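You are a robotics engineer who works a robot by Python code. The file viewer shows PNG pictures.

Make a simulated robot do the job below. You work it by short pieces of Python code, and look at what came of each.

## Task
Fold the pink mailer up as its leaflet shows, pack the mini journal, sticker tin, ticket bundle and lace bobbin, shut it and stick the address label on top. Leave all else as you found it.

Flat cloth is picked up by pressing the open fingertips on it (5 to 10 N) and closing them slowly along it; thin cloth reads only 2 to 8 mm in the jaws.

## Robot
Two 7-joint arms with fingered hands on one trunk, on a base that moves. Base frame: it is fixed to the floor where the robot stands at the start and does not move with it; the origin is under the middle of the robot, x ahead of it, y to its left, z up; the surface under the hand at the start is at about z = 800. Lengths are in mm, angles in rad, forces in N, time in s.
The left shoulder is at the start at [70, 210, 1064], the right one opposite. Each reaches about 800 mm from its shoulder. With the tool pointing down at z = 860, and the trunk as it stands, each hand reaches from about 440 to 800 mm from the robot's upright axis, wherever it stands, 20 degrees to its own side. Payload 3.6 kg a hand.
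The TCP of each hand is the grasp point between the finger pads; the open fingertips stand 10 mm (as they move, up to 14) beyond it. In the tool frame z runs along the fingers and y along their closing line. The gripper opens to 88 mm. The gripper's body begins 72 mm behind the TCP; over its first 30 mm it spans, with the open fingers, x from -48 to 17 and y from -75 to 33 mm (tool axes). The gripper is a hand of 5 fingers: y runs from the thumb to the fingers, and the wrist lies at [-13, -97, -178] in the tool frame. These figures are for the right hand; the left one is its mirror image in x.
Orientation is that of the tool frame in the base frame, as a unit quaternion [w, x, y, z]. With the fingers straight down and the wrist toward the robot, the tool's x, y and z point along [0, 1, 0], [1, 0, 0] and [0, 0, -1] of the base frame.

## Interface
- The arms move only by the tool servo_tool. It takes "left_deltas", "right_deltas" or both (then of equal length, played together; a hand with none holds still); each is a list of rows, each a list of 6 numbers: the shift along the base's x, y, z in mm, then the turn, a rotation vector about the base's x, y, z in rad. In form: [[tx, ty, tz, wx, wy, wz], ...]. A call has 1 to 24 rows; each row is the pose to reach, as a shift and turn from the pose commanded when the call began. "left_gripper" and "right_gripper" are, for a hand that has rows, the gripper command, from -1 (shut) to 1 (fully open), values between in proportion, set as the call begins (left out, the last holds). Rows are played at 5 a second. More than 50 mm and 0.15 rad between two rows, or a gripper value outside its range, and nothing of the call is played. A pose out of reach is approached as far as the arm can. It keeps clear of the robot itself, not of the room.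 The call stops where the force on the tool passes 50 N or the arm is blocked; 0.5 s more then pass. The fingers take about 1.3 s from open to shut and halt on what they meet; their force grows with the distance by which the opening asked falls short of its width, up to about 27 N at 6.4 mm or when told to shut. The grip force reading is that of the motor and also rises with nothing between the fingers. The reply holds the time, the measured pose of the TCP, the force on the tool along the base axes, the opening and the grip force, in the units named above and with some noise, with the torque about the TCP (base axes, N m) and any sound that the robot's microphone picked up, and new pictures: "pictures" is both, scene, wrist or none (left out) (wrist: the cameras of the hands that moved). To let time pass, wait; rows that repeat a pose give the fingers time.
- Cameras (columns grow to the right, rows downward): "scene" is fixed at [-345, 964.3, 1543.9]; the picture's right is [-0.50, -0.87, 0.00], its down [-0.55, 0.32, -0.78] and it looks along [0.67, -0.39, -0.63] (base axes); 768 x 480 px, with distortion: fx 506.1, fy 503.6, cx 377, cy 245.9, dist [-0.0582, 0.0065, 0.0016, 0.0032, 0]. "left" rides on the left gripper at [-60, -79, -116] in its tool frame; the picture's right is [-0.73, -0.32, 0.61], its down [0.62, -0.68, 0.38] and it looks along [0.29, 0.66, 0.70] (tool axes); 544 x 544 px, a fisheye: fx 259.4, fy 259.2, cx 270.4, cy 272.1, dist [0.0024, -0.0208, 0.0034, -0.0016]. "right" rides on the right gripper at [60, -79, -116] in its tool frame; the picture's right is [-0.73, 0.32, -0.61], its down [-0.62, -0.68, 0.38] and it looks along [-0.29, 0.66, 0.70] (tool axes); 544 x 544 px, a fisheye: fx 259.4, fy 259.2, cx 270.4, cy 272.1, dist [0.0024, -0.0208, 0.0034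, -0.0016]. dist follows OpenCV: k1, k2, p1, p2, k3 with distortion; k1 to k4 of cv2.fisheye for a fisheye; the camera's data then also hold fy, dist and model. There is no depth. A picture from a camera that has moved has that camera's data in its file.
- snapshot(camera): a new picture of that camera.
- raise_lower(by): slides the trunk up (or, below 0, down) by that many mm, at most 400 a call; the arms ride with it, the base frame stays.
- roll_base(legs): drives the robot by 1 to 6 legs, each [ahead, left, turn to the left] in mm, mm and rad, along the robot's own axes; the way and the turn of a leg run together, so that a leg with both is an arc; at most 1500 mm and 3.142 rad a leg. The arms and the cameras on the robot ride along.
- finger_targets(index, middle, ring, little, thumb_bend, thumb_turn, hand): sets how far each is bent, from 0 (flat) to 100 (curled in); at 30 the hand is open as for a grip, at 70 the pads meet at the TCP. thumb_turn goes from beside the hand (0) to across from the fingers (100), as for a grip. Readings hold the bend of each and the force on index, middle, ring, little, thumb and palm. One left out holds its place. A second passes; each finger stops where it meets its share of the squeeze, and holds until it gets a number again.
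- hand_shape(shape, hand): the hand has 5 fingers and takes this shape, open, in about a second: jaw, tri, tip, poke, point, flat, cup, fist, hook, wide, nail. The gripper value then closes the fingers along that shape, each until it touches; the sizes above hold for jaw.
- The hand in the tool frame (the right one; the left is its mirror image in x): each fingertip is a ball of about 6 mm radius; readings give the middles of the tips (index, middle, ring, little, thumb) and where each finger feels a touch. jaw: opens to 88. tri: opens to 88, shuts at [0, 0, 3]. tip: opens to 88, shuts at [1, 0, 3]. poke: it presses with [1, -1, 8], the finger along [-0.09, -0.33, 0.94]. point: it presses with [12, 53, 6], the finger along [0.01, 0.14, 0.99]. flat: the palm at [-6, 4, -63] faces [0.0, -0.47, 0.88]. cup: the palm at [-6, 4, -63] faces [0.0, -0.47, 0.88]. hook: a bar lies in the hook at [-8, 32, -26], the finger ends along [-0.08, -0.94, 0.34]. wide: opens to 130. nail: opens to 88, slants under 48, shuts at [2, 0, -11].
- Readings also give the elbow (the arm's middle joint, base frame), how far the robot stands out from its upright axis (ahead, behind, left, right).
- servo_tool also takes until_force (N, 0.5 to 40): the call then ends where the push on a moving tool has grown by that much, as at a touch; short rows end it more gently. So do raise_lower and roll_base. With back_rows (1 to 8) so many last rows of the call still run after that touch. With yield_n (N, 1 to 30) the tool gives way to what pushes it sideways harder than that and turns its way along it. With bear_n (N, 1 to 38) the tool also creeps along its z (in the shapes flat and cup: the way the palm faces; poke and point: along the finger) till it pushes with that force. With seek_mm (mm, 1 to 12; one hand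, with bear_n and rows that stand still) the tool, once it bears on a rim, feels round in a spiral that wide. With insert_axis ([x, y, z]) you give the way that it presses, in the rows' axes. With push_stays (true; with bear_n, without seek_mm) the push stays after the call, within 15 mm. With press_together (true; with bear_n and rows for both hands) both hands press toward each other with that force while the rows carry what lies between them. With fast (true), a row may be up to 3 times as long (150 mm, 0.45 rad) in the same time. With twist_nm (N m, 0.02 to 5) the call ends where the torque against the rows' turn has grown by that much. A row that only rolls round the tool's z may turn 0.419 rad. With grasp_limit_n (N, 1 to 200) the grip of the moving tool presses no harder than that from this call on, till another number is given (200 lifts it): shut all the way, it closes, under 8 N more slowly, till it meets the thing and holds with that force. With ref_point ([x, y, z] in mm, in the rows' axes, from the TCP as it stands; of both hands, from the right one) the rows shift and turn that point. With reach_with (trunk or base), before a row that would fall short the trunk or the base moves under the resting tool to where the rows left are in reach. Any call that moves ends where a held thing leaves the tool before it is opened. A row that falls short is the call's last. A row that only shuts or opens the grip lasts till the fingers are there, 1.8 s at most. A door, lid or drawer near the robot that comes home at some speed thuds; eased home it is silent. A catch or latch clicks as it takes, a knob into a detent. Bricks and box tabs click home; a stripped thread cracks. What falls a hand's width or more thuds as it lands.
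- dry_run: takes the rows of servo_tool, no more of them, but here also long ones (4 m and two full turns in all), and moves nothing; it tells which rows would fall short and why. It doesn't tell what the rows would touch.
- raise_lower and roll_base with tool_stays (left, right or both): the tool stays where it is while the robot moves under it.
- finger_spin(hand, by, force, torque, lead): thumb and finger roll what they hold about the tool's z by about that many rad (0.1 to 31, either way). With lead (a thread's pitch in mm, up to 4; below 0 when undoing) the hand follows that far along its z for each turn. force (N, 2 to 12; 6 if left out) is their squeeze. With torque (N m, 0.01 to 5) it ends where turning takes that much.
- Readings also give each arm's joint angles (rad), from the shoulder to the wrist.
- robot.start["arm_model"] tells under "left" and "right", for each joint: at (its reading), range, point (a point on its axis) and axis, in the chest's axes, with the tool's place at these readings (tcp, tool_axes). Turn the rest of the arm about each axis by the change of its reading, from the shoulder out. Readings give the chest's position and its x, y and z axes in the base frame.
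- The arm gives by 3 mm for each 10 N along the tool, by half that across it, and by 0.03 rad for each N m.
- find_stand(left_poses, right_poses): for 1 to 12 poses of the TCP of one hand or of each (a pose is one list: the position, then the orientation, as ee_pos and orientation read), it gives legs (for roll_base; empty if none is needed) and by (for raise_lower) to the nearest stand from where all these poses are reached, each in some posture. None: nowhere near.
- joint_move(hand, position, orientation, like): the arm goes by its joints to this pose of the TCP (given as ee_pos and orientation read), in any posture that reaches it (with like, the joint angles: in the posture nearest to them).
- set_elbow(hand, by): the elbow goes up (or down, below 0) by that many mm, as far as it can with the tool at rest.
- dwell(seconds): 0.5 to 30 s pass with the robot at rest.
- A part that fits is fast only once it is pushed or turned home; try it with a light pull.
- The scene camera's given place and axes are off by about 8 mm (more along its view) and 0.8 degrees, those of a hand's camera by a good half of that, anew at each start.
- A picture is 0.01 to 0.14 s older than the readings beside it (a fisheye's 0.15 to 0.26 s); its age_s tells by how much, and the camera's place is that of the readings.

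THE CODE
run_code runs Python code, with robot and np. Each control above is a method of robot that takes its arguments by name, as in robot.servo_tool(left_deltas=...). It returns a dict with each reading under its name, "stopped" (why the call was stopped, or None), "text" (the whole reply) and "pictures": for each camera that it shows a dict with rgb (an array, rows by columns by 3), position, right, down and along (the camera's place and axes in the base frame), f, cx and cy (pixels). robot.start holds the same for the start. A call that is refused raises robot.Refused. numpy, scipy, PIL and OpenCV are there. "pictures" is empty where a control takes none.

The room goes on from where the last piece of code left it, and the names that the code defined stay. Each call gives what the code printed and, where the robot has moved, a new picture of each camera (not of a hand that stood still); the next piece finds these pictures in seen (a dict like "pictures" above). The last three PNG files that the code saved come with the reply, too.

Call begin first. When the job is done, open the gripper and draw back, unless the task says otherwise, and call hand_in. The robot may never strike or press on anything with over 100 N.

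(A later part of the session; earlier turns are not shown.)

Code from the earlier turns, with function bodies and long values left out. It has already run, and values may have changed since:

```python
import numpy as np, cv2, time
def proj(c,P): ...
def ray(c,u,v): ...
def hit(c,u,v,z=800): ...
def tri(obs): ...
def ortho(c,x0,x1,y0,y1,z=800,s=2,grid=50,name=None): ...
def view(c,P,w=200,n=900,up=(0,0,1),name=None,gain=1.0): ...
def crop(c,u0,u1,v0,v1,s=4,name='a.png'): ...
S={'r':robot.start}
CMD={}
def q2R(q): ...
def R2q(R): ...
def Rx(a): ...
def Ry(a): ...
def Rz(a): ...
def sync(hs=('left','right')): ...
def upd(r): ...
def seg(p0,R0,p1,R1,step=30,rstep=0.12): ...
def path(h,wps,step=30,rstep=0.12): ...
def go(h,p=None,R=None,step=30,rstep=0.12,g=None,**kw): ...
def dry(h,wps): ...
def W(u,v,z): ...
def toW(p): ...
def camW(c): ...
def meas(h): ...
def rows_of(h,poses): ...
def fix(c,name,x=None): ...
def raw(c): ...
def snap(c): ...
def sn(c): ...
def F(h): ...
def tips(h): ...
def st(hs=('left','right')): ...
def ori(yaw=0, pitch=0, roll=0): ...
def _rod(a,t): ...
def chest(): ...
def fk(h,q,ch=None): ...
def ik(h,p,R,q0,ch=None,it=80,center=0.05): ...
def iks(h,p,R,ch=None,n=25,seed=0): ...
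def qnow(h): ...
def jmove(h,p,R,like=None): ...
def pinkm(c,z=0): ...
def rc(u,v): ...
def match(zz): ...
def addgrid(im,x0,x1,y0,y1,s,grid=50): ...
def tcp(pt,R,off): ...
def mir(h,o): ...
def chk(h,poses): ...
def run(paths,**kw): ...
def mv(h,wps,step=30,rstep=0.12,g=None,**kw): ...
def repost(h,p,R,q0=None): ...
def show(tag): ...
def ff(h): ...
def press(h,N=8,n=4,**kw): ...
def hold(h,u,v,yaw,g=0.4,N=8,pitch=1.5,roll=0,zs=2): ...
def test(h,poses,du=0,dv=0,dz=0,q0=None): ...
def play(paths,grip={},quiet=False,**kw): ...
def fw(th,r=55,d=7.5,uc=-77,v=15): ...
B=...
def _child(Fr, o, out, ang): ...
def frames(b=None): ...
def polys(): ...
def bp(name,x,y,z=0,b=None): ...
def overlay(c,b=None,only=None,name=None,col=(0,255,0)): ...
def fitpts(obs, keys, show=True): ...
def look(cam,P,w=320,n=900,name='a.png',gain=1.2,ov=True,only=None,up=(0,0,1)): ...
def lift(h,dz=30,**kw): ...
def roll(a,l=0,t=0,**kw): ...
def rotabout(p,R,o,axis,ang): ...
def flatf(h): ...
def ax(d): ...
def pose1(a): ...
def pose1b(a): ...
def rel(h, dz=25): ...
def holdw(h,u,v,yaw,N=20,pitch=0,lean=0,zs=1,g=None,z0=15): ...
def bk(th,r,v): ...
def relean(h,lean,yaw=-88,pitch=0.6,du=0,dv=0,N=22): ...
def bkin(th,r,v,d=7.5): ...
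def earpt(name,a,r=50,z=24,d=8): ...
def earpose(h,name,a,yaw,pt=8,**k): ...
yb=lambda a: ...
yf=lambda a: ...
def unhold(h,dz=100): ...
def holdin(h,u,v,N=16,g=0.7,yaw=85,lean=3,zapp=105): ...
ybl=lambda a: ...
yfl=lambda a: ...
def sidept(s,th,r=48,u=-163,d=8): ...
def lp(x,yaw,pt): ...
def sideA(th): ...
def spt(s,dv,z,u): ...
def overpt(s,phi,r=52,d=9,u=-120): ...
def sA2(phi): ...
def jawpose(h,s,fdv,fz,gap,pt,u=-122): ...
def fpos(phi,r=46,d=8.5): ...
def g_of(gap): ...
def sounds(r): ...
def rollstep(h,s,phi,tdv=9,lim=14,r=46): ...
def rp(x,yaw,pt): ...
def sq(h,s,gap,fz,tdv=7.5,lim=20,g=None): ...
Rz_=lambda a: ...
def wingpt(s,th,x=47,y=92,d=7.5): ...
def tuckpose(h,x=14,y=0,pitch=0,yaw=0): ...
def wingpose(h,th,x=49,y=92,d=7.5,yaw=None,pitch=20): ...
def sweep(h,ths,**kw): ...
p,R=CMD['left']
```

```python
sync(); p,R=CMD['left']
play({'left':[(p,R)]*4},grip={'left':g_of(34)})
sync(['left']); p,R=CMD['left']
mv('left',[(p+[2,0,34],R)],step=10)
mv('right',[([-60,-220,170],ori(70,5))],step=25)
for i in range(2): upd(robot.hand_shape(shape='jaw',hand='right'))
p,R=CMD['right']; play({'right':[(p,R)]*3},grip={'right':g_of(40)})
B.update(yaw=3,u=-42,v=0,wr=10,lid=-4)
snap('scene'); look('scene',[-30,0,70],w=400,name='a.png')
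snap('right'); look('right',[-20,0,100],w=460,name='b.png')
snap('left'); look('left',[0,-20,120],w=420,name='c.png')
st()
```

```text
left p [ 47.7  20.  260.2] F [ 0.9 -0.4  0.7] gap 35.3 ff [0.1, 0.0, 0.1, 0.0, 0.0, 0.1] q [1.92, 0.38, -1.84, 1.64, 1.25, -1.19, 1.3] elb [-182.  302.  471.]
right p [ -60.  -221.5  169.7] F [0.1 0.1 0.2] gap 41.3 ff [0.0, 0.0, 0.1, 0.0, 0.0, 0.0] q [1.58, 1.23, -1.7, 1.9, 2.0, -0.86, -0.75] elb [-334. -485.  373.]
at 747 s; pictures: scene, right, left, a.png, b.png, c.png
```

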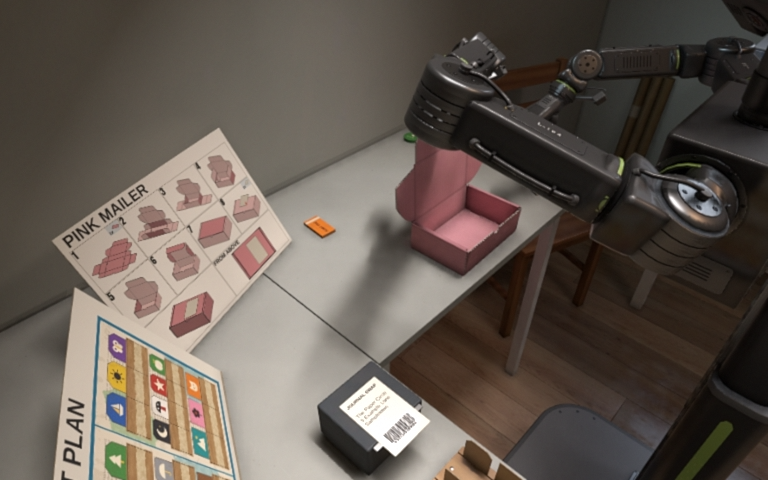

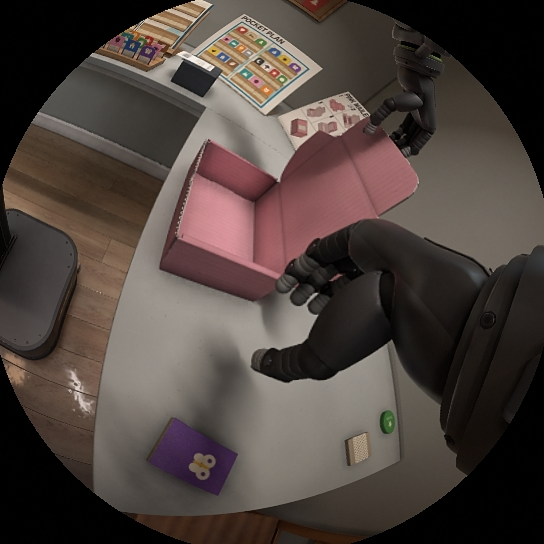

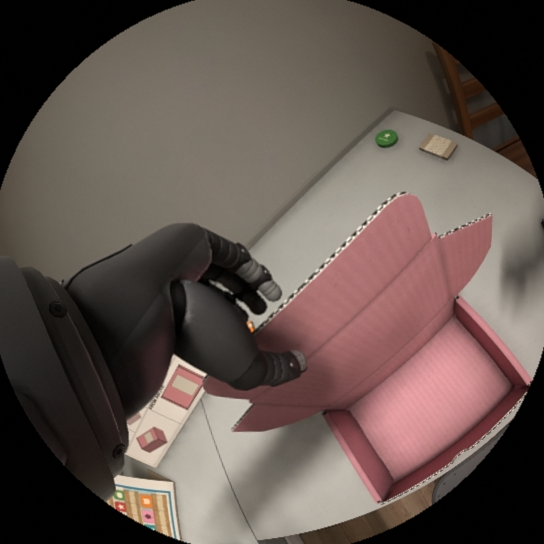

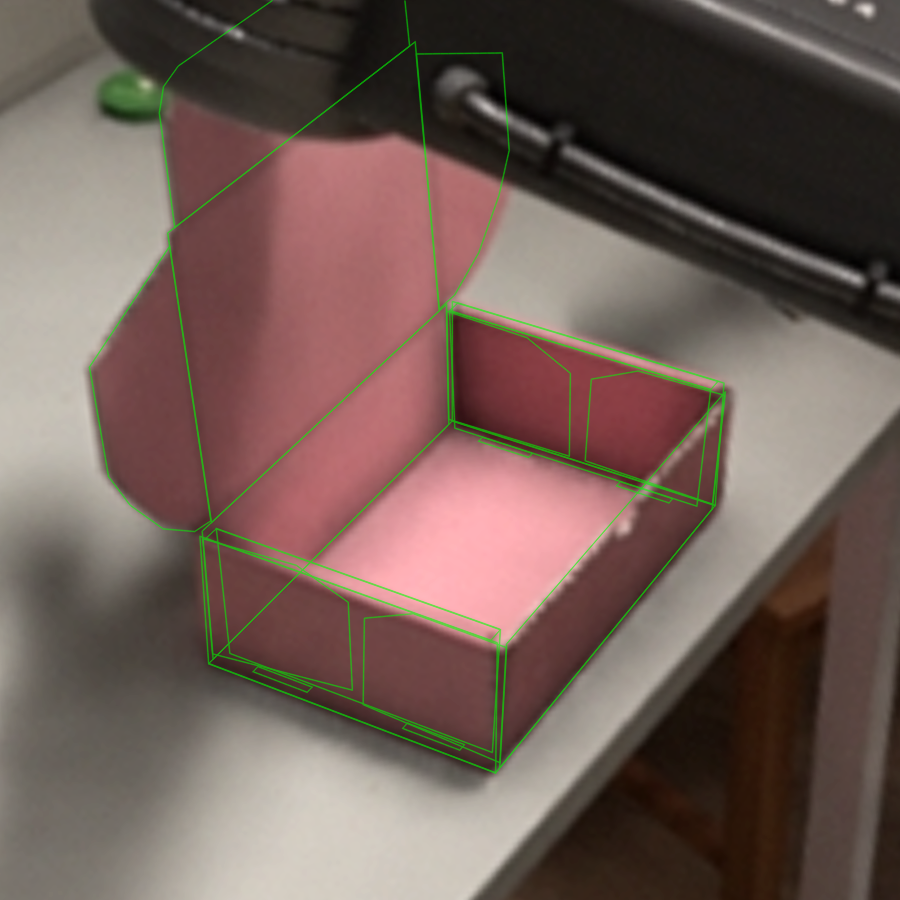

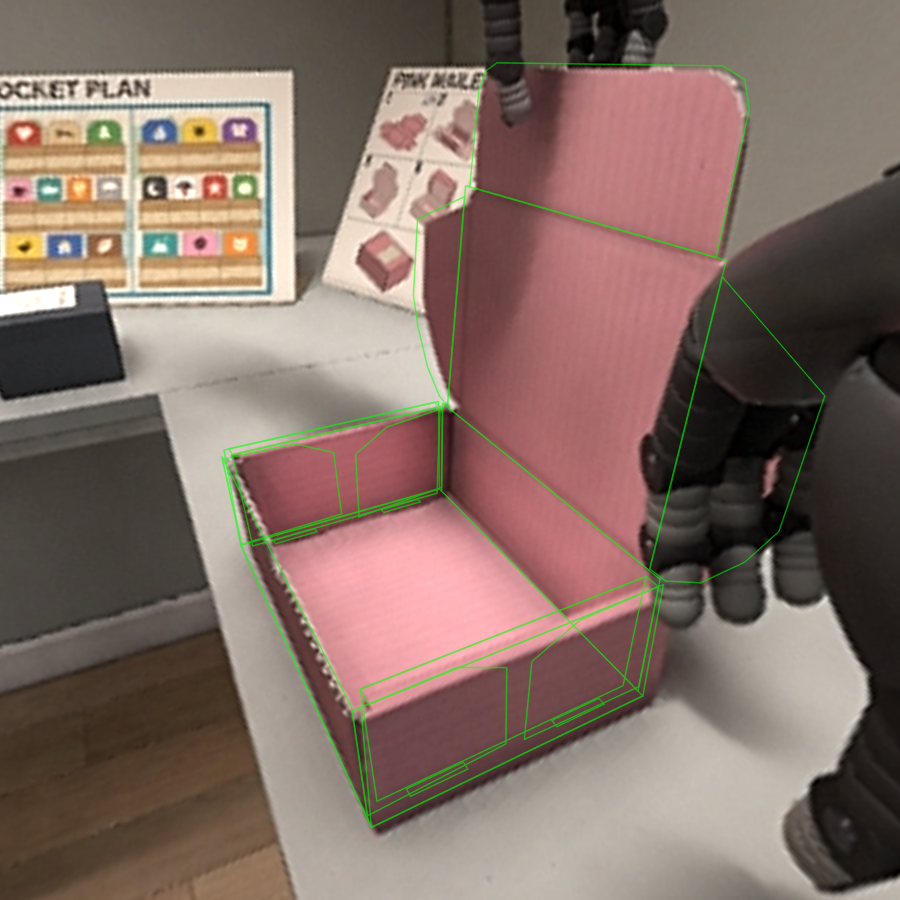

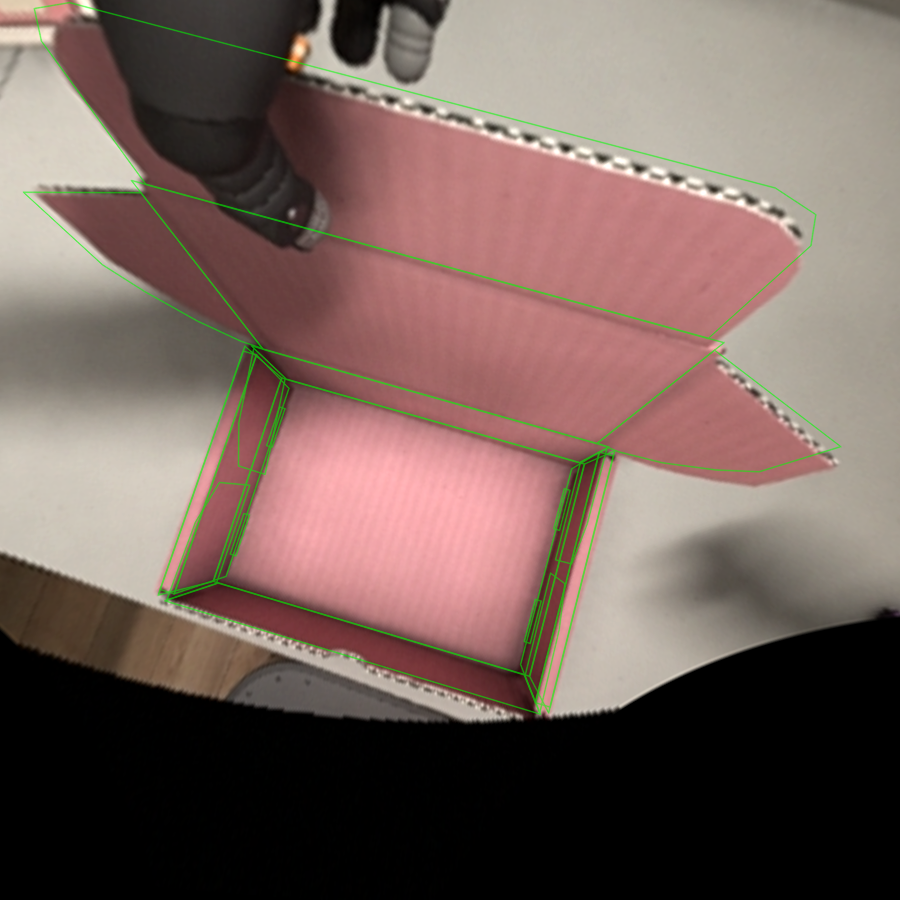

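```python
B.update(v=-1.5,wr=17,lid=-3,tuck=3)
for i in range(2): upd(robot.hand_shape(shape='wide',hand='right'))
holdin('right',-52,-34,N=22,g=0.3,yaw=86,zapp=110)
def tuckpath(h,th,lam,pitch,x=47,y=32,yaw=None):
    b=dict(B); b['tuck']=th; b['lid']=lam
    O,Rt=frames(b)['tuck']
    return (O+Rt@np.array([x,y,0]),ori(B['yaw']+(-8 if h=='left' else 8) if yaw is None else yaw,pitch))
TP=[(3,-3,0),(10,-4,16),(22,-6,28),(40,-10,36),(60,-15,42),(80,-20,48),(100,-24,54)]
for t in TP: print(t,tuckpath('left',*t)[0])
test('left',[tuckpath('left',*t) for t in TP],q0=S['r']['left_joint angles'])
snap('right'); look('right',[-20,0,100],w=400,name='b.png')
snap('left'); look('left',[0,-20,120],w=420,name='c.png')
st()
```

```text
hold [[-49.   11.9  10.9]
 [-51.4 -83.7   8. ]] [ 0.1 18.3  0.   0.   5.8  0. ]
(3, -3, 0) [ 40.   34.8 257.6]
(10, -4, 16) [ 37.5  34.7 257.3]
(22, -6, 28) [ 34.3  34.5 255.3]
(40, -10, 36) [ 33.4  34.5 249.5]
(60, -15, 42) [ 35.4  34.6 239.4]
(80, -20, 48) [ 39.3  34.8 225.9]
(100, -24, 54) [ 43.2  35.  210. ]
left 0 0 0 
   [2.03 0.40 -1.98 1.68 1.34 -1.07 1.30] e0 m0.35 elb[-199, 304, 495]
   [2.00 0.47 -1.99 1.91 0.88 -1.11 1.63] e0 m0.31 elb[-201, 323, 484]
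   [1.95 0.48 -2.02 2.03 0.55 -1.22 1.84] e0 m0.19 elb[-198, 328, 470]
   [1.84 0.51 -1.99 2.08 0.31 -1.34 1.89] e0 m0.08 elb[-192, 334, 439]
   [1.35 0.58 -1.56 2.09 -0.02 -1.41 1.55] e5 m0.00 elb[-200, 353, 316]
   [0.46 0.21 -0.69 2.06 -0.45 -1.10 0.75] e0 m0.31 elb[-309, 256, 114]
   [0.36 0.18 -0.65 2.01 -0.62 -0.90 0.81] e0 m0.50 elb[-338, 248, 98]
left p [ 46.5  20.4 261.3] F [-0.8 -0.2  0.4] gap 35.3 ff [0.0, 0.1, 0.1, 0.1, 0.0, 0.0] q [1.92, 0.38, -1.84, 1.63, 1.26, -1.19, 1.29] elb [-183.  301.  467.]
right p [-48.4 -35.4  11.8] F [-3.  -5.3 23.9] gap 84.0 ff [0.1, 18.3, 0.0, 0.0, 5.8, 0.0] q [1.31, 0.61, -1.81, 1.61, 1.72, -0.59, -0.72] elb [-206. -360.  297.]
at 756 s; pictures: scene, right, b.png, c.png
```

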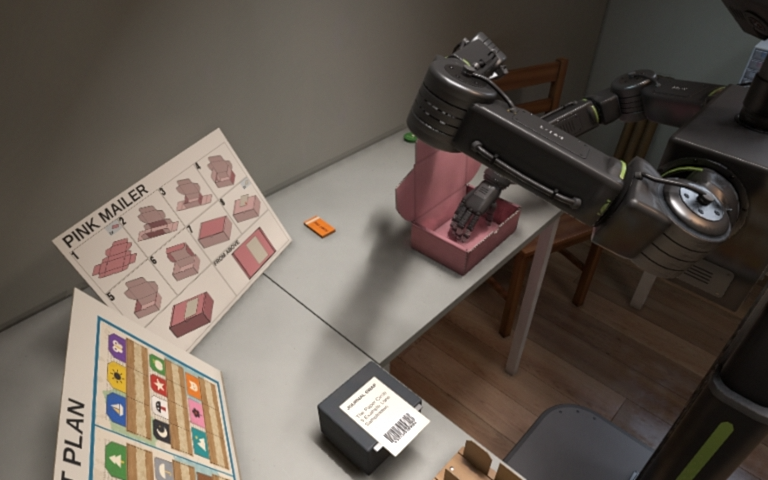

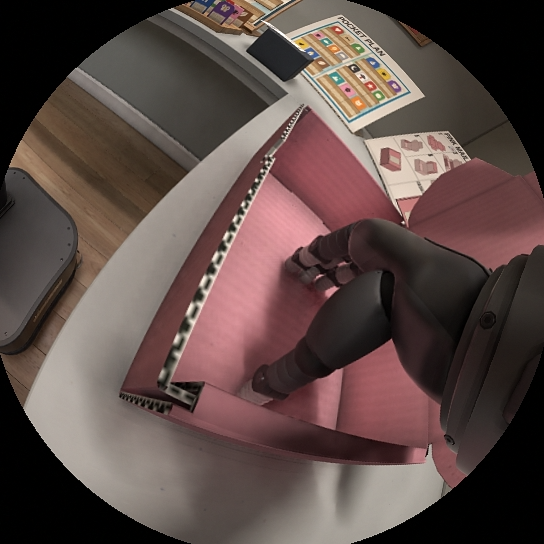

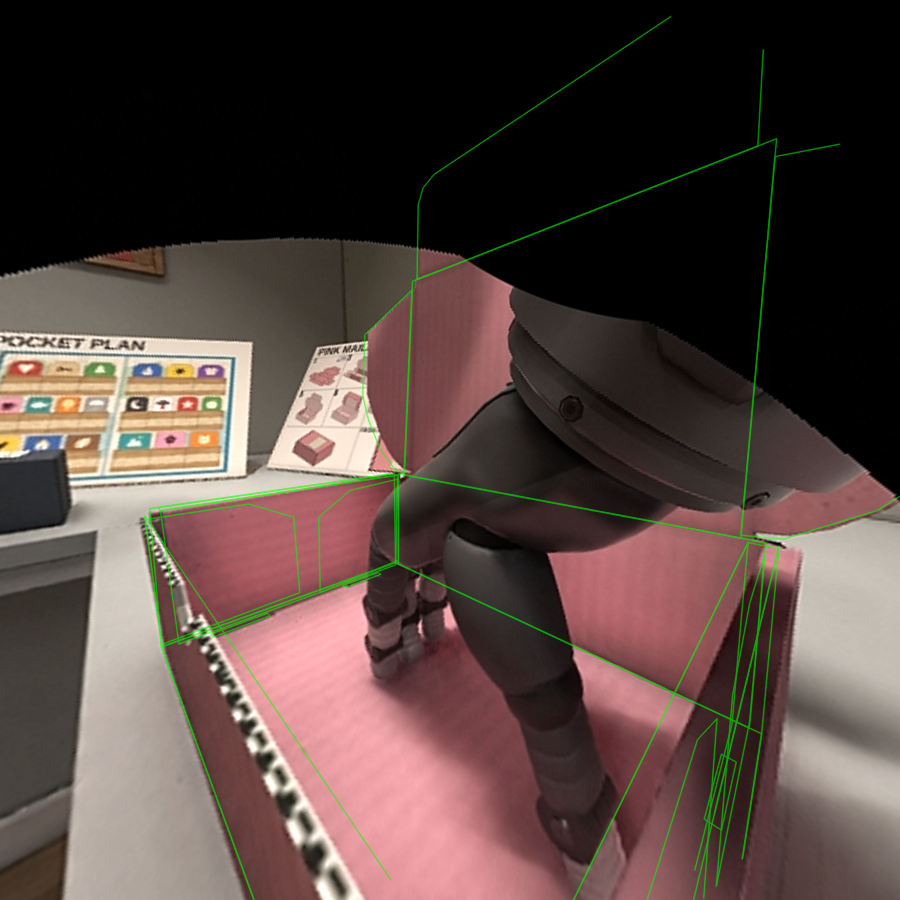

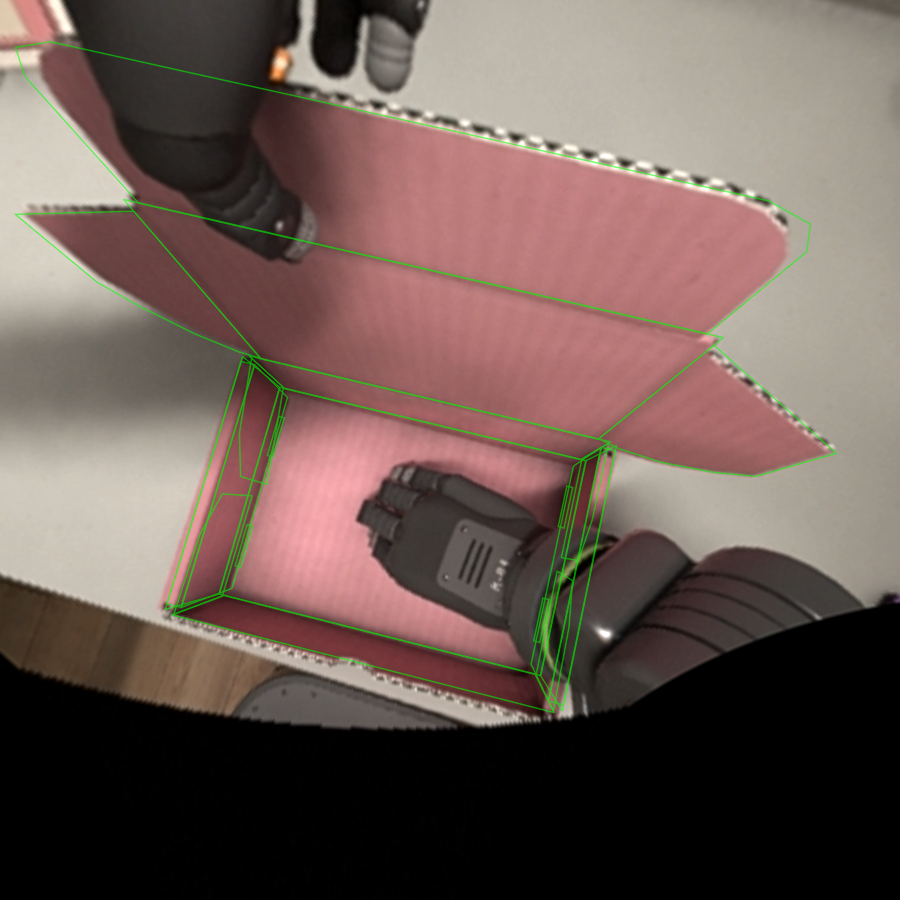

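```python
for du,dz in [(-70,0),(-110,0),(-110,-40)]:
    test('left',[tuckpath('left',*t) for t in TP],q0=S['r']['left_joint angles'],du=du,dz=dz)
    test('right',[meas('right')],q0=S['r']['right_joint angles'],du=du,dz=dz)
```

```text
left -70 0 0 
   [1.89 0.31 -1.89 1.32 1.38 -1.06 1.04] e0 m0.36 elb[-248, 275, 462]
   [1.84 0.42 -1.85 1.60 0.89 -1.04 1.38] e0 m0.37 elb[-253, 308, 444]
   [1.74 0.48 -1.81 1.74 0.52 -1.12 1.57] e0 m0.30 elb[-253, 324, 417]
   [1.57 0.51 -1.69 1.80 0.25 -1.19 1.58] e0 m0.22 elb[-254, 333, 372]
   [1.23 0.51 -1.38 1.81 -0.03 -1.21 1.40] e0 m0.21 elb[-268, 333, 288]
   [0.80 0.36 -0.92 1.79 -0.34 -1.06 1.07] e0 m0.36 elb[-312, 294, 181]
   [0.61 0.26 -0.77 1.74 -0.57 -0.87 1.04] e0 m0.55 elb[-345, 267, 141]
right -70 0 0 
   [1.11 0.45 -1.42 1.22 1.71 -0.88 -0.97] e0 m0.54 elb[-276, -319, 251]
left -110 0 0 
   [1.81 0.22 -1.81 1.05 1.40 -1.06 0.85] e0 m0.36 elb[-277, 246, 441]
   [1.75 0.36 -1.76 1.39 0.91 -1.00 1.22] e0 m0.41 elb[-283, 290, 423]
   [1.64 0.43 -1.69 1.55 0.52 -1.05 1.42] e0 m0.37 elb[-286, 310, 392]
   [1.47 0.46 -1.56 1.62 0.23 -1.09 1.44] e0 m0.32 elb[-290, 319, 347]
   [1.22 0.44 -1.32 1.63 -0.03 -1.08 1.34] e0 m0.33 elb[-302, 315, 283]
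   [0.94 0.36 -1.03 1.61 -0.30 -0.98 1.19] e0 m0.44 elb[-328, 293, 212]
   [0.77 0.28 -0.88 1.56 -0.55 -0.83 1.19] e0 m0.58 elb[-353, 272, 173]
right -110 0 0 
   [1.14 0.32 -1.38 0.94 1.80 -0.95 -1.15] e0 m0.46 elb[-302, -280, 254]
left -110 0 -40 
   [1.89 0.19 -1.83 1.01 1.50 -1.09 0.80] e0 m0.32 elb[-283, 240, 424]
   [1.84 0.35 -1.78 1.37 1.02 -1.01 1.17] e0 m0.40 elb[-288, 287, 410]
   [1.75 0.42 -1.73 1.55 0.63 -1.04 1.40] e0 m0.37 elb[-289, 309, 385]
   [1.63 0.46 -1.64 1.63 0.36 -1.09 1.47] e0 m0.33 elb[-289, 319, 350]
   [1.42 0.47 -1.47 1.66 0.11 -1.11 1.42] e0 m0.30 elb[-292, 322, 297]
   [1.12 0.42 -1.16 1.65 -0.17 -1.06 1.26] e0 m0.36 elb[-309, 308, 219]
   [0.87 0.31 -0.92 1.62 -0.43 -0.91 1.15] e0 m0.50 elb[-336, 282, 156]
right -110 0 -40 
   [1.22 0.37 -1.42 1.04 1.83 -0.97 -1.06] e0 m0.45 elb[-297, -294, 237]
at 756 s; pictures: none, as the robot has not moved
```

```python
press('right',6,n=4,insert_axis=[0,0,-1])
roll(-80,0,0,tool_stays='both')
press('right',22,n=5,insert_axis=[0,0,-1])
st()
mv('left',[tuckpath('left',*TP[0])],step=6)
snap('left'); look('left',[0,-20,120],w=420,name='c.png')
p,R=CMD['left']
r=play({'left':[(p,R)]*6},grip={'left':-1},grasp_limit_n=16)
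print(r['left_finger_gap'],F('left'),ff('left'),tips('left'))
snap('left'); look('left',[0,-20,120],w=420,name='b.png')
snap('scene'); look('scene',[-10,0,130],w=440,name='a.png')
st()
```

```text
base [-616.6    2.9] 0.2 None
left p [ 46.7  21.2 259.9] F [ 0.3  0.1 -0.3] gap 35.3 ff [0.1, 0.0, 0.0, 0.1, 0.0, 0.0] q [1.83, 0.24, -1.79, 1.2, 1.32, -1.12, 1.0] elb [-248.  258.  449.]
right p [-49.7 -32.   10.6] F [-2.1 -0.2 21.2] gap 79.0 ff [1.0, 10.7, 0.0, 0.1, 9.7, 0.0] q [1.24, 0.43, -1.63, 1.18, 1.91, -0.78, -1.03] elb [-269. -307.  277.]
0.1 [ 0.7  1.3 -0.3] [ 6.8  5.3  3.7  0.3 15.7  0. ] [[ 46.4  31.1 253.8]
 [ 45.2  43.7 253.2]
 [ 45.4  57.9 256.6]
 [ 45.8  70.9 267.4]
 [ 35.7  35.  256.2]]
left p [ 41.5  35.2 257.4] F [ 0.7  1.3 -0.3] gap 0.1 ff [6.8, 5.3, 3.7, 0.3, 15.7, 0.0] q [1.83, 0.29, -1.79, 1.27, 1.31, -1.11, 1.0] elb [-251.  273.  446.]
right p [-49.5 -31.7  10.5] F [-2.6 -0.2 20. ] gap 79.0 ff [1.1, 10.7, 0.0, 0.0, 9.6, 0.1] q [1.24, 0.43, -1.63, 1.17, 1.91, -0.79, -1.03] elb [-266. -309.  275.]
at 765 s; pictures: scene, right, left, c.png, b.png, a.png
```

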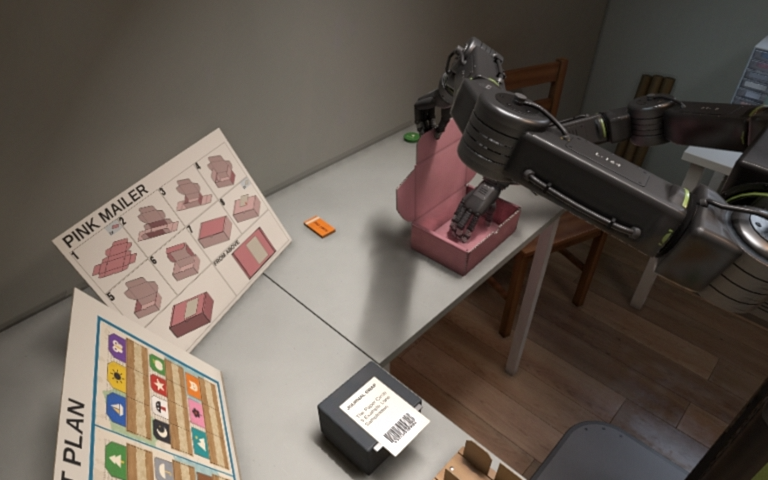

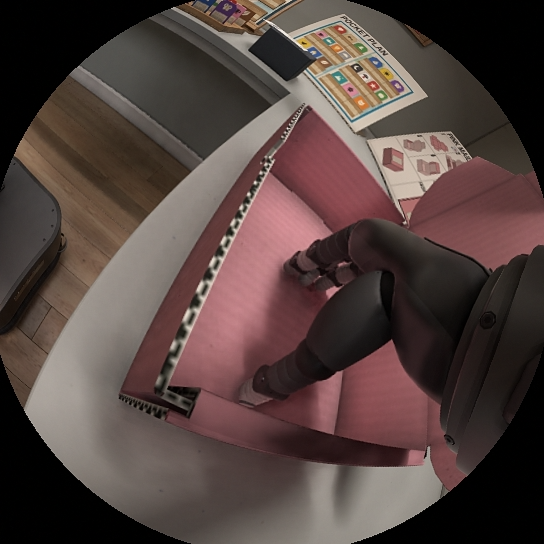

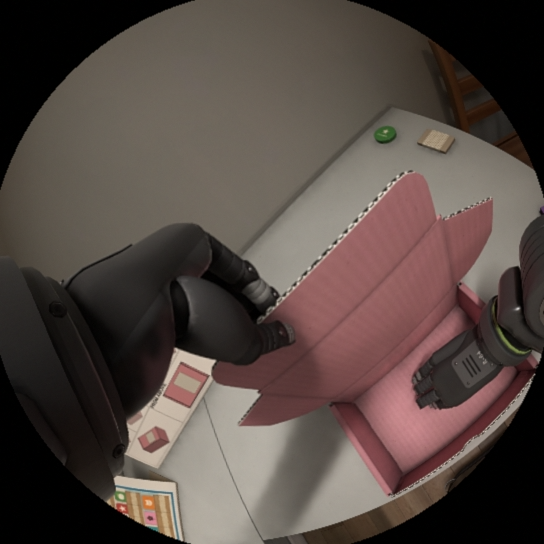

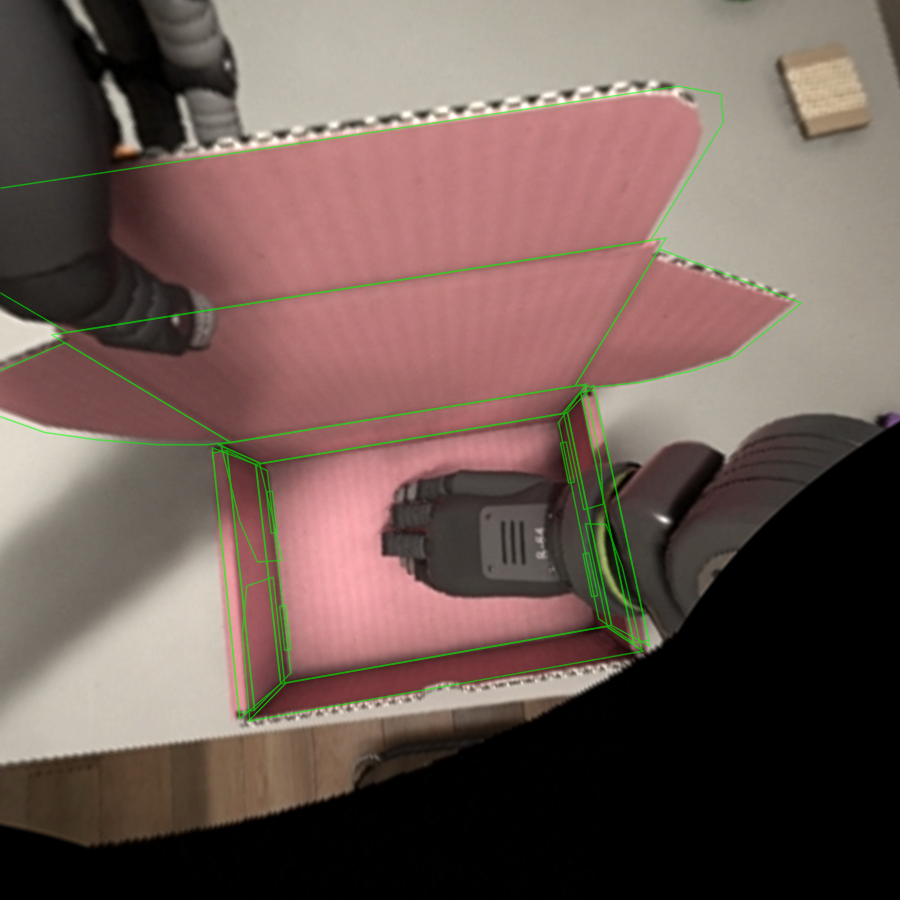

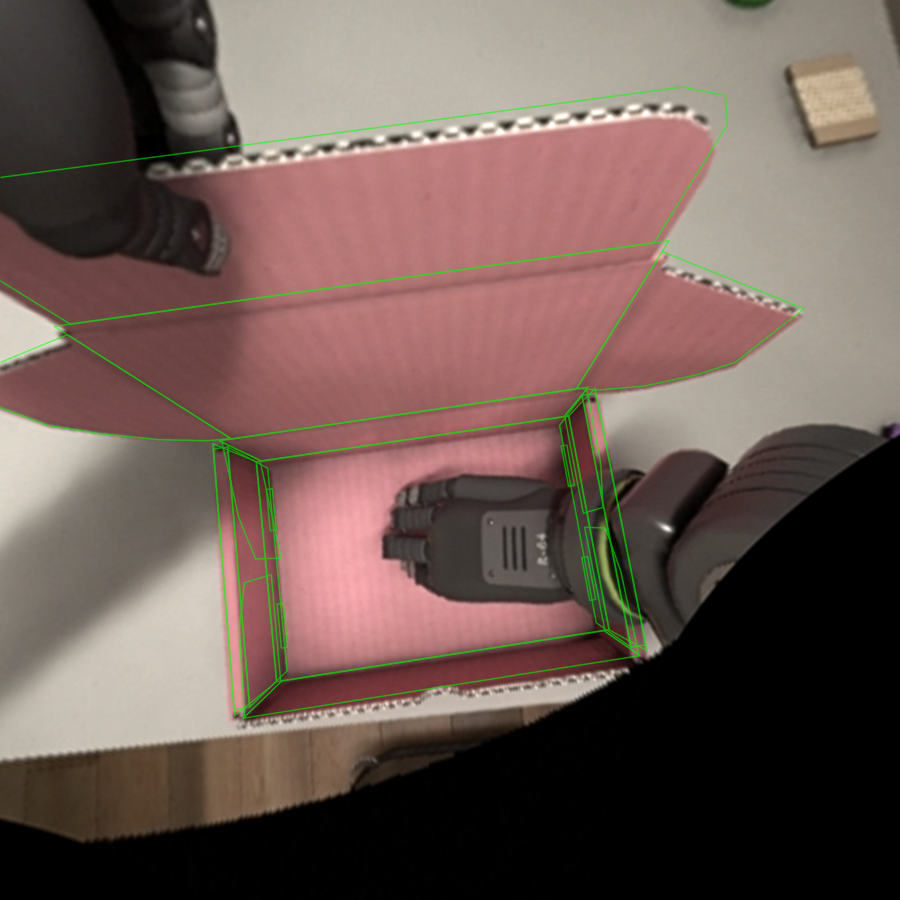

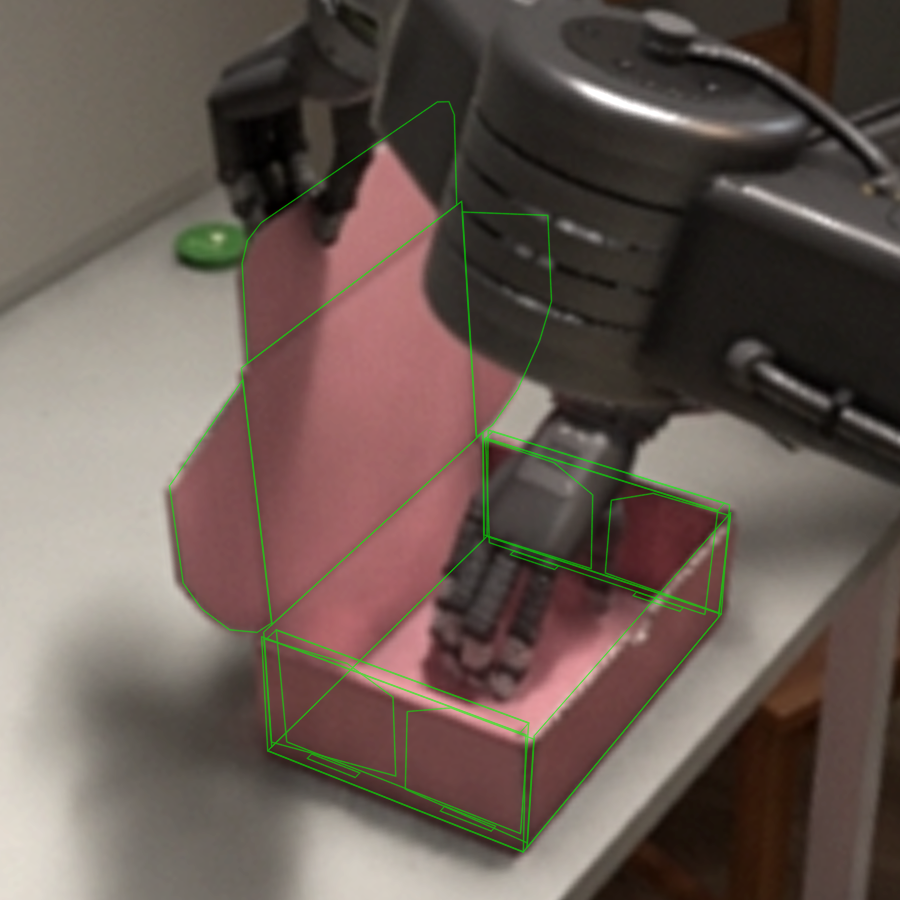

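```python
def tuckgo(t):
    p,R=tuckpath('left',*t,x=44); p=tcp(p,R,[0,0,3])
    r=mv('left',[(p,R)],step=3,rstep=0.05)
    print(t,meas('left')[0],F('left'),ff('left'),F('right'))
    B['tuck']=t[0]; B['lid']=t[1]
    return r
B0=dict(B)
for t in TP[1:4]:
    r=tuckgo(t)
    if r['stopped'] or r.get('short') or np.linalg.norm(F('left'))>16: break
snap('left'); look('left',[20,-20,160],w=420,name='b.png')
snap('scene'); look('scene',[10,0,150],w=440,name='a.png')
st()
```

```text
(10, -4, 16) [ 37.8  35.  258.5] [-0.4  0.3  1.6] [ 5.9  4.7  4.3  3.7 18.9  0. ] [-1.9 -2.2 20.7]
(22, -6, 28) [ 34.7  34.9 257.5] [-1.  -0.7  3.4] [ 6.   4.3  5.4  4.8 20.8  0. ] [-0.1 -0.3 21.1]
(40, -10, 36) [ 32.1  35.  254.7] [ 0.5  1.3 11.6] [ 6.2  5.   5.2  6.3 20.5  0. ] [-0.1 -0.3 21.5]
left p [ 32.1  35.  254.7] F [ 0.5  1.3 11.6] gap 0.1 ff [6.2, 5.0, 5.2, 6.3, 20.5, 0.0] q [1.76, 0.45, -1.92, 1.76, 0.32, -1.11, 1.74] elb [-261.  323.  419.]
right p [-49.4 -33.1  10.9] F [-0.1 -0.3 21.5] gap 79.0 ff [1.2, 10.9, 0.1, 0.0, 10.0, 0.0] q [1.24, 0.43, -1.63, 1.17, 1.91, -0.78, -1.04] elb [-269. -308.  277.]
at 770 s; pictures: scene, left, b.png, a.png
```

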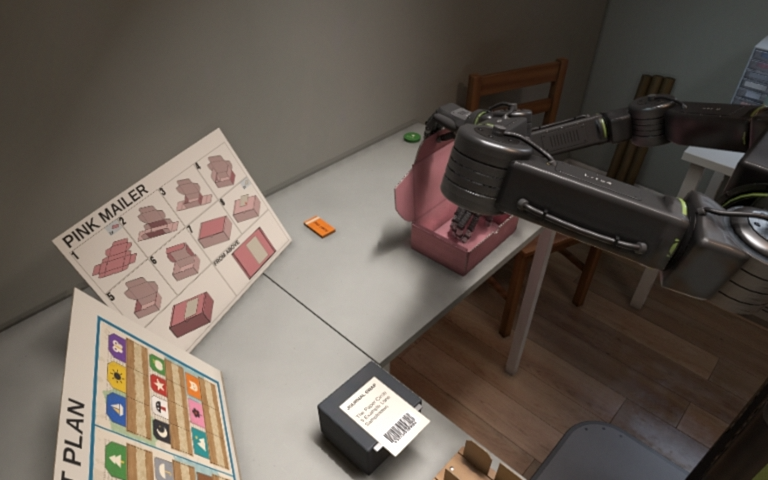

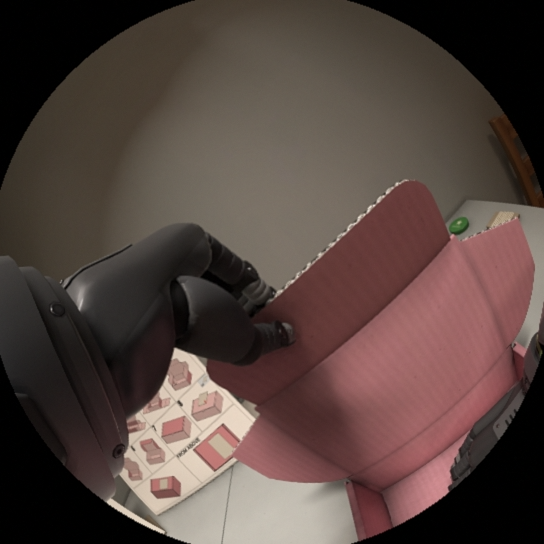

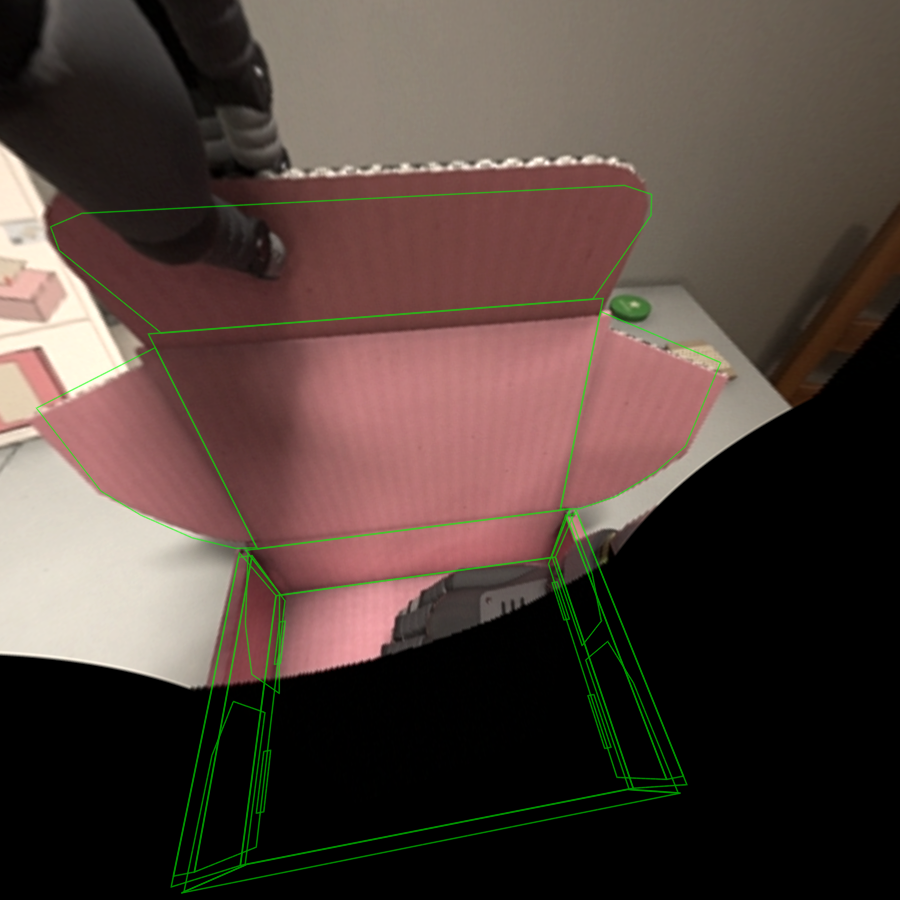

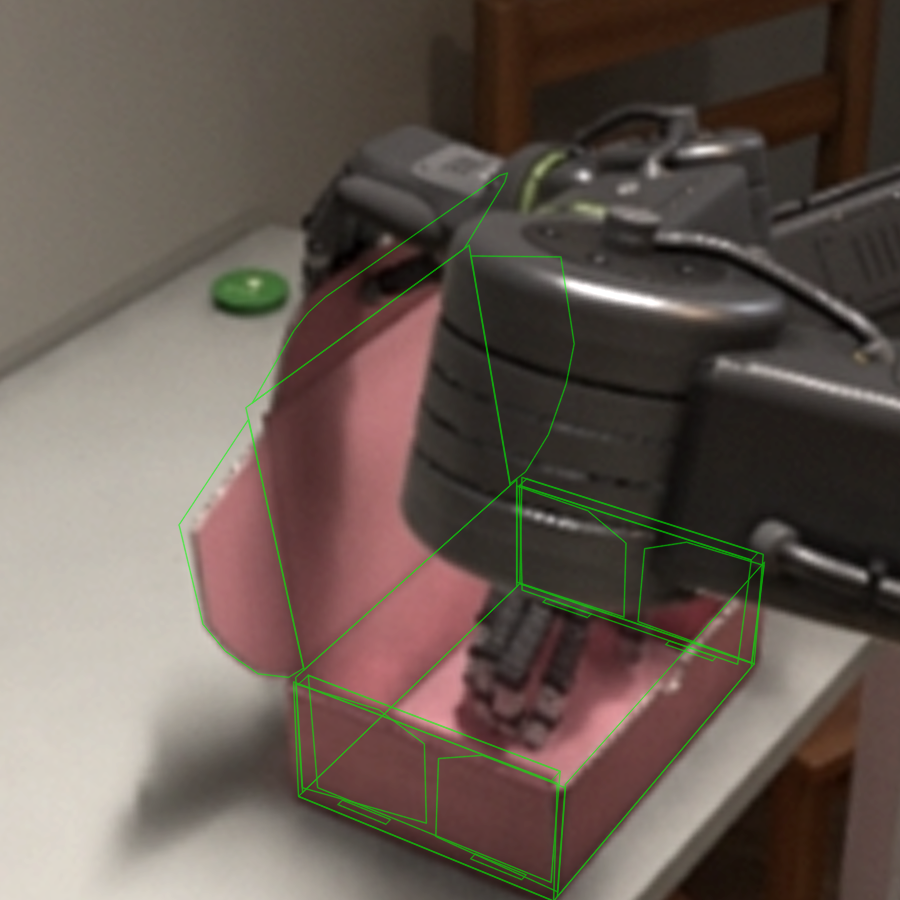

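```python
for t in [(50,-12.5,39),(60,-15,42),(70,-17.5,45),(80,-20,48),(90,-22,51)]:
    r=tuckgo(t)
    if r['stopped'] or r.get('short') or np.linalg.norm(F('left'))>18: break
snap('left'); look('left',[40,-20,160],w=420,name='b.png')
snap('scene'); look('scene',[30,0,150],w=440,name='a.png')
st()
```

```text
(50, -12.5, 39) [ 32.7  34.9 251. ] [-1.6  1.1 12.3] [ 6.1  5.4  5.8  4.7 17.3  0. ] [-0.2 -0.3 21.6]
(60, -15, 42) [ 34.9  35.  242.3] [-0.5 -0.2  9.8] [ 5.5  6.1  5.6  3.2 15.3  0. ] [-0.2  0.8 23. ]
(70, -17.5, 45) [ 35.5  35.3 236.4] [ 0.8 -0.8  7.6] [ 5.5  6.6  5.7  2.1 14.8  0. ] [-0.7  0.7 21.8]
(80, -20, 48) [ 39.7  34.6 229. ] [-0.5  0.5  8.1] [ 5.7  8.   6.5  0.5 14.6  0. ] [-0.7  0.2 21.1]
(90, -22, 51) [ 40.7  35.  222. ] [ 0.5 -0.2  7. ] [ 5.9  8.8  7.1  0.1 15.1  0.1] [-0.3  0.4 22.1]
left p [ 40.7  35.  222. ] F [ 0.5 -0.2  7. ] gap 0.1 ff [5.9, 8.8, 7.1, 0.1, 15.1, 0.1] q [1.59, 0.43, -1.97, 1.73, -0.17, -1.23, 1.97] elb [-256.  316.  371.]
right p [-49.3 -33.2  10.9] F [-0.3  0.4 22.1] gap 79.0 ff [1.2, 10.3, 0.0, 0.1, 10.7, 0.0] q [1.23, 0.43, -1.63, 1.17, 1.91, -0.78, -1.04] elb [-273. -306.  278.]
at 775 s; pictures: scene, left, b.png, a.png
```

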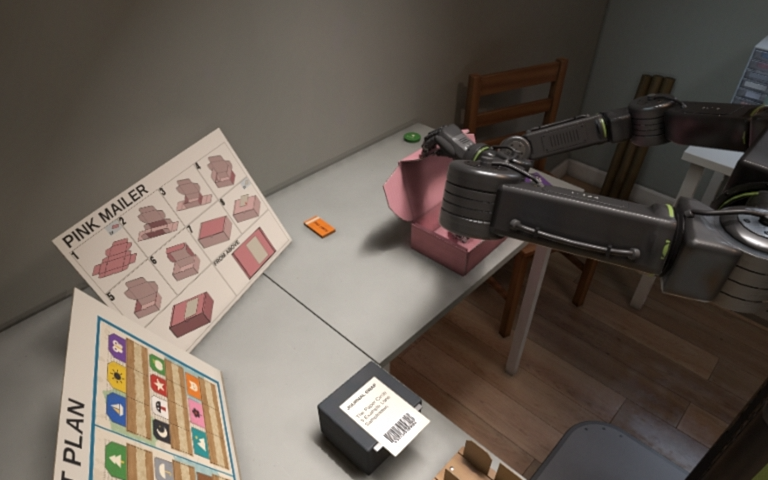

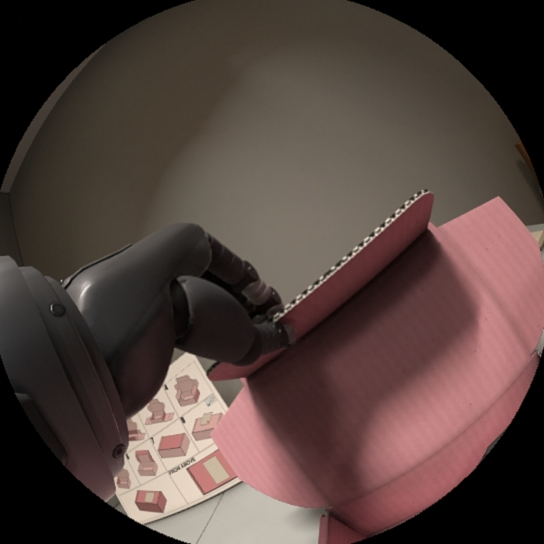

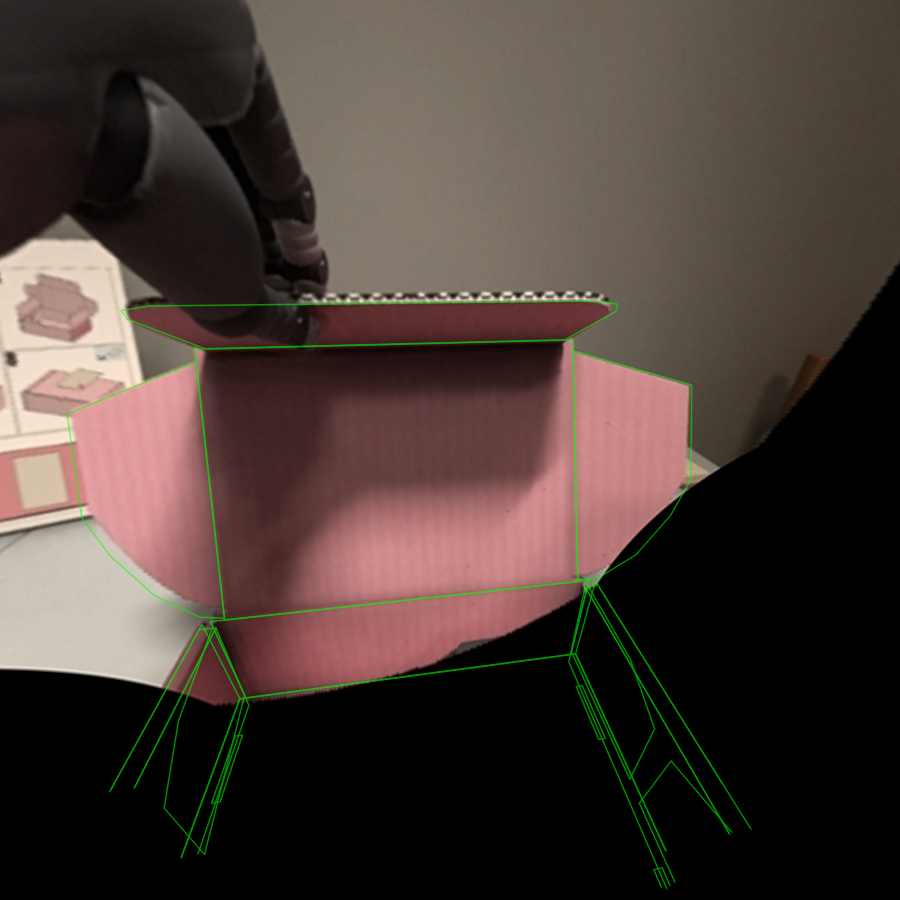

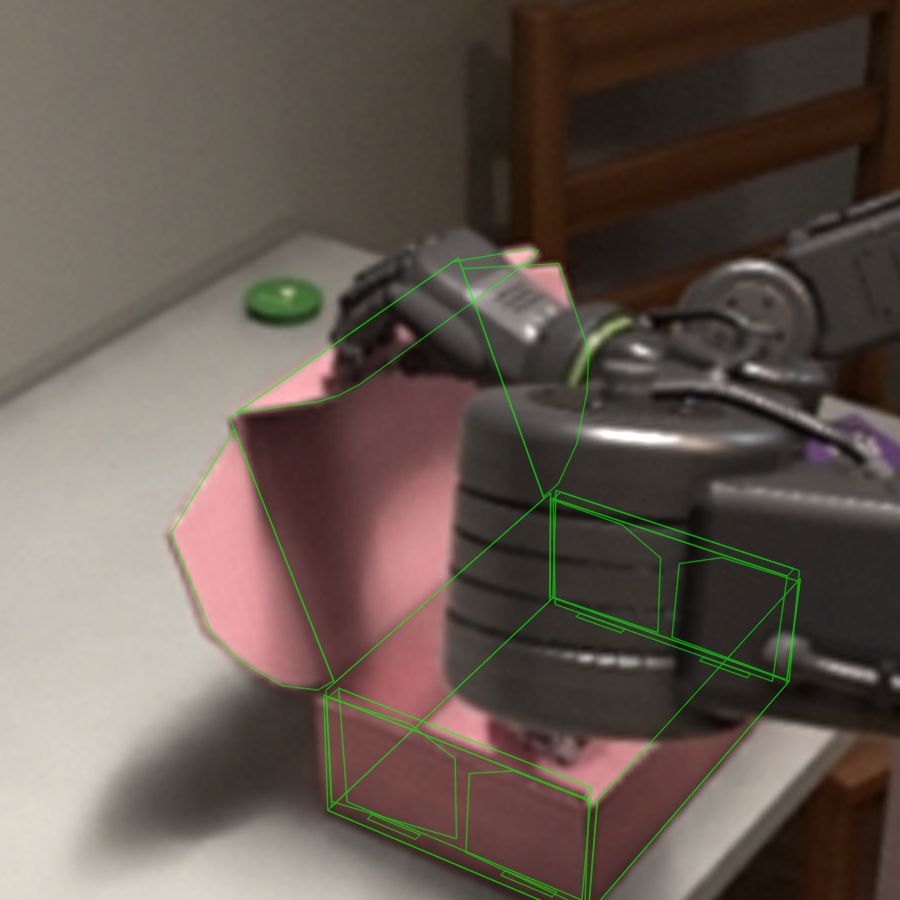

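```python
for t in [(102,-24,53),(88,-16,50),(76,-10,48)]:
    r=tuckgo(t)
    if r['stopped'] or r.get('short') or np.linalg.norm(F('left'))>18: break
p,R=CMD['left']
play({'left':[(p,R)]*4},grip={'left':g_of(45)})
sync(['left']); p,R=CMD['left']
mv('left',[(p+[-55,0,32],R),([-90,120,290],ori(-25,25))],step=12)
snap('left'); look('left',[20,0,180],w=420,name='b.png')
snap('scene'); look('scene',[30,0,150],w=440,name='a.png')
st()
```

```text
(102, -24, 53) [ 44.   35.6 214.4] [ 1.8 -2.3 10.6] [ 7.  12.5  7.6  0.  15.8  0. ] [-0.6  1.2 22.3]
(88, -16, 50) [ 27.3  35.2 223.1] [-0.1  1.   5.5] [ 7.6  7.8  4.7  0.  14.6  0. ] [-1.1 -1.3 21.6]
(76, -10, 48) [ 14.2  33.8 229.6] [-0.2 -0.1  3. ] [ 7.1  7.   1.8  0.  13.6  0. ] [-1.   0.4 23.8]
left p [-90.4 121.7 290. ] F [0.1 0.5 0.1] gap 44.5 ff [0.1, 0.1, 0.0, 0.0, 0.1, 0.2] q [1.38, 1.01, -1.25, 2.24, 0.76, -1.02, 0.96] elb [-361.  457.  355.]
right p [-49.  -33.1  10.2] F [-1.5 -1.2 21.6] gap 78.9 ff [1.4, 11.1, 0.0, 0.0, 8.8, 0.0] q [1.22, 0.42, -1.63, 1.16, 1.91, -0.78, -1.05] elb [-270. -305.  283.]
at 786 s; pictures: scene, left, b.png, a.png
```

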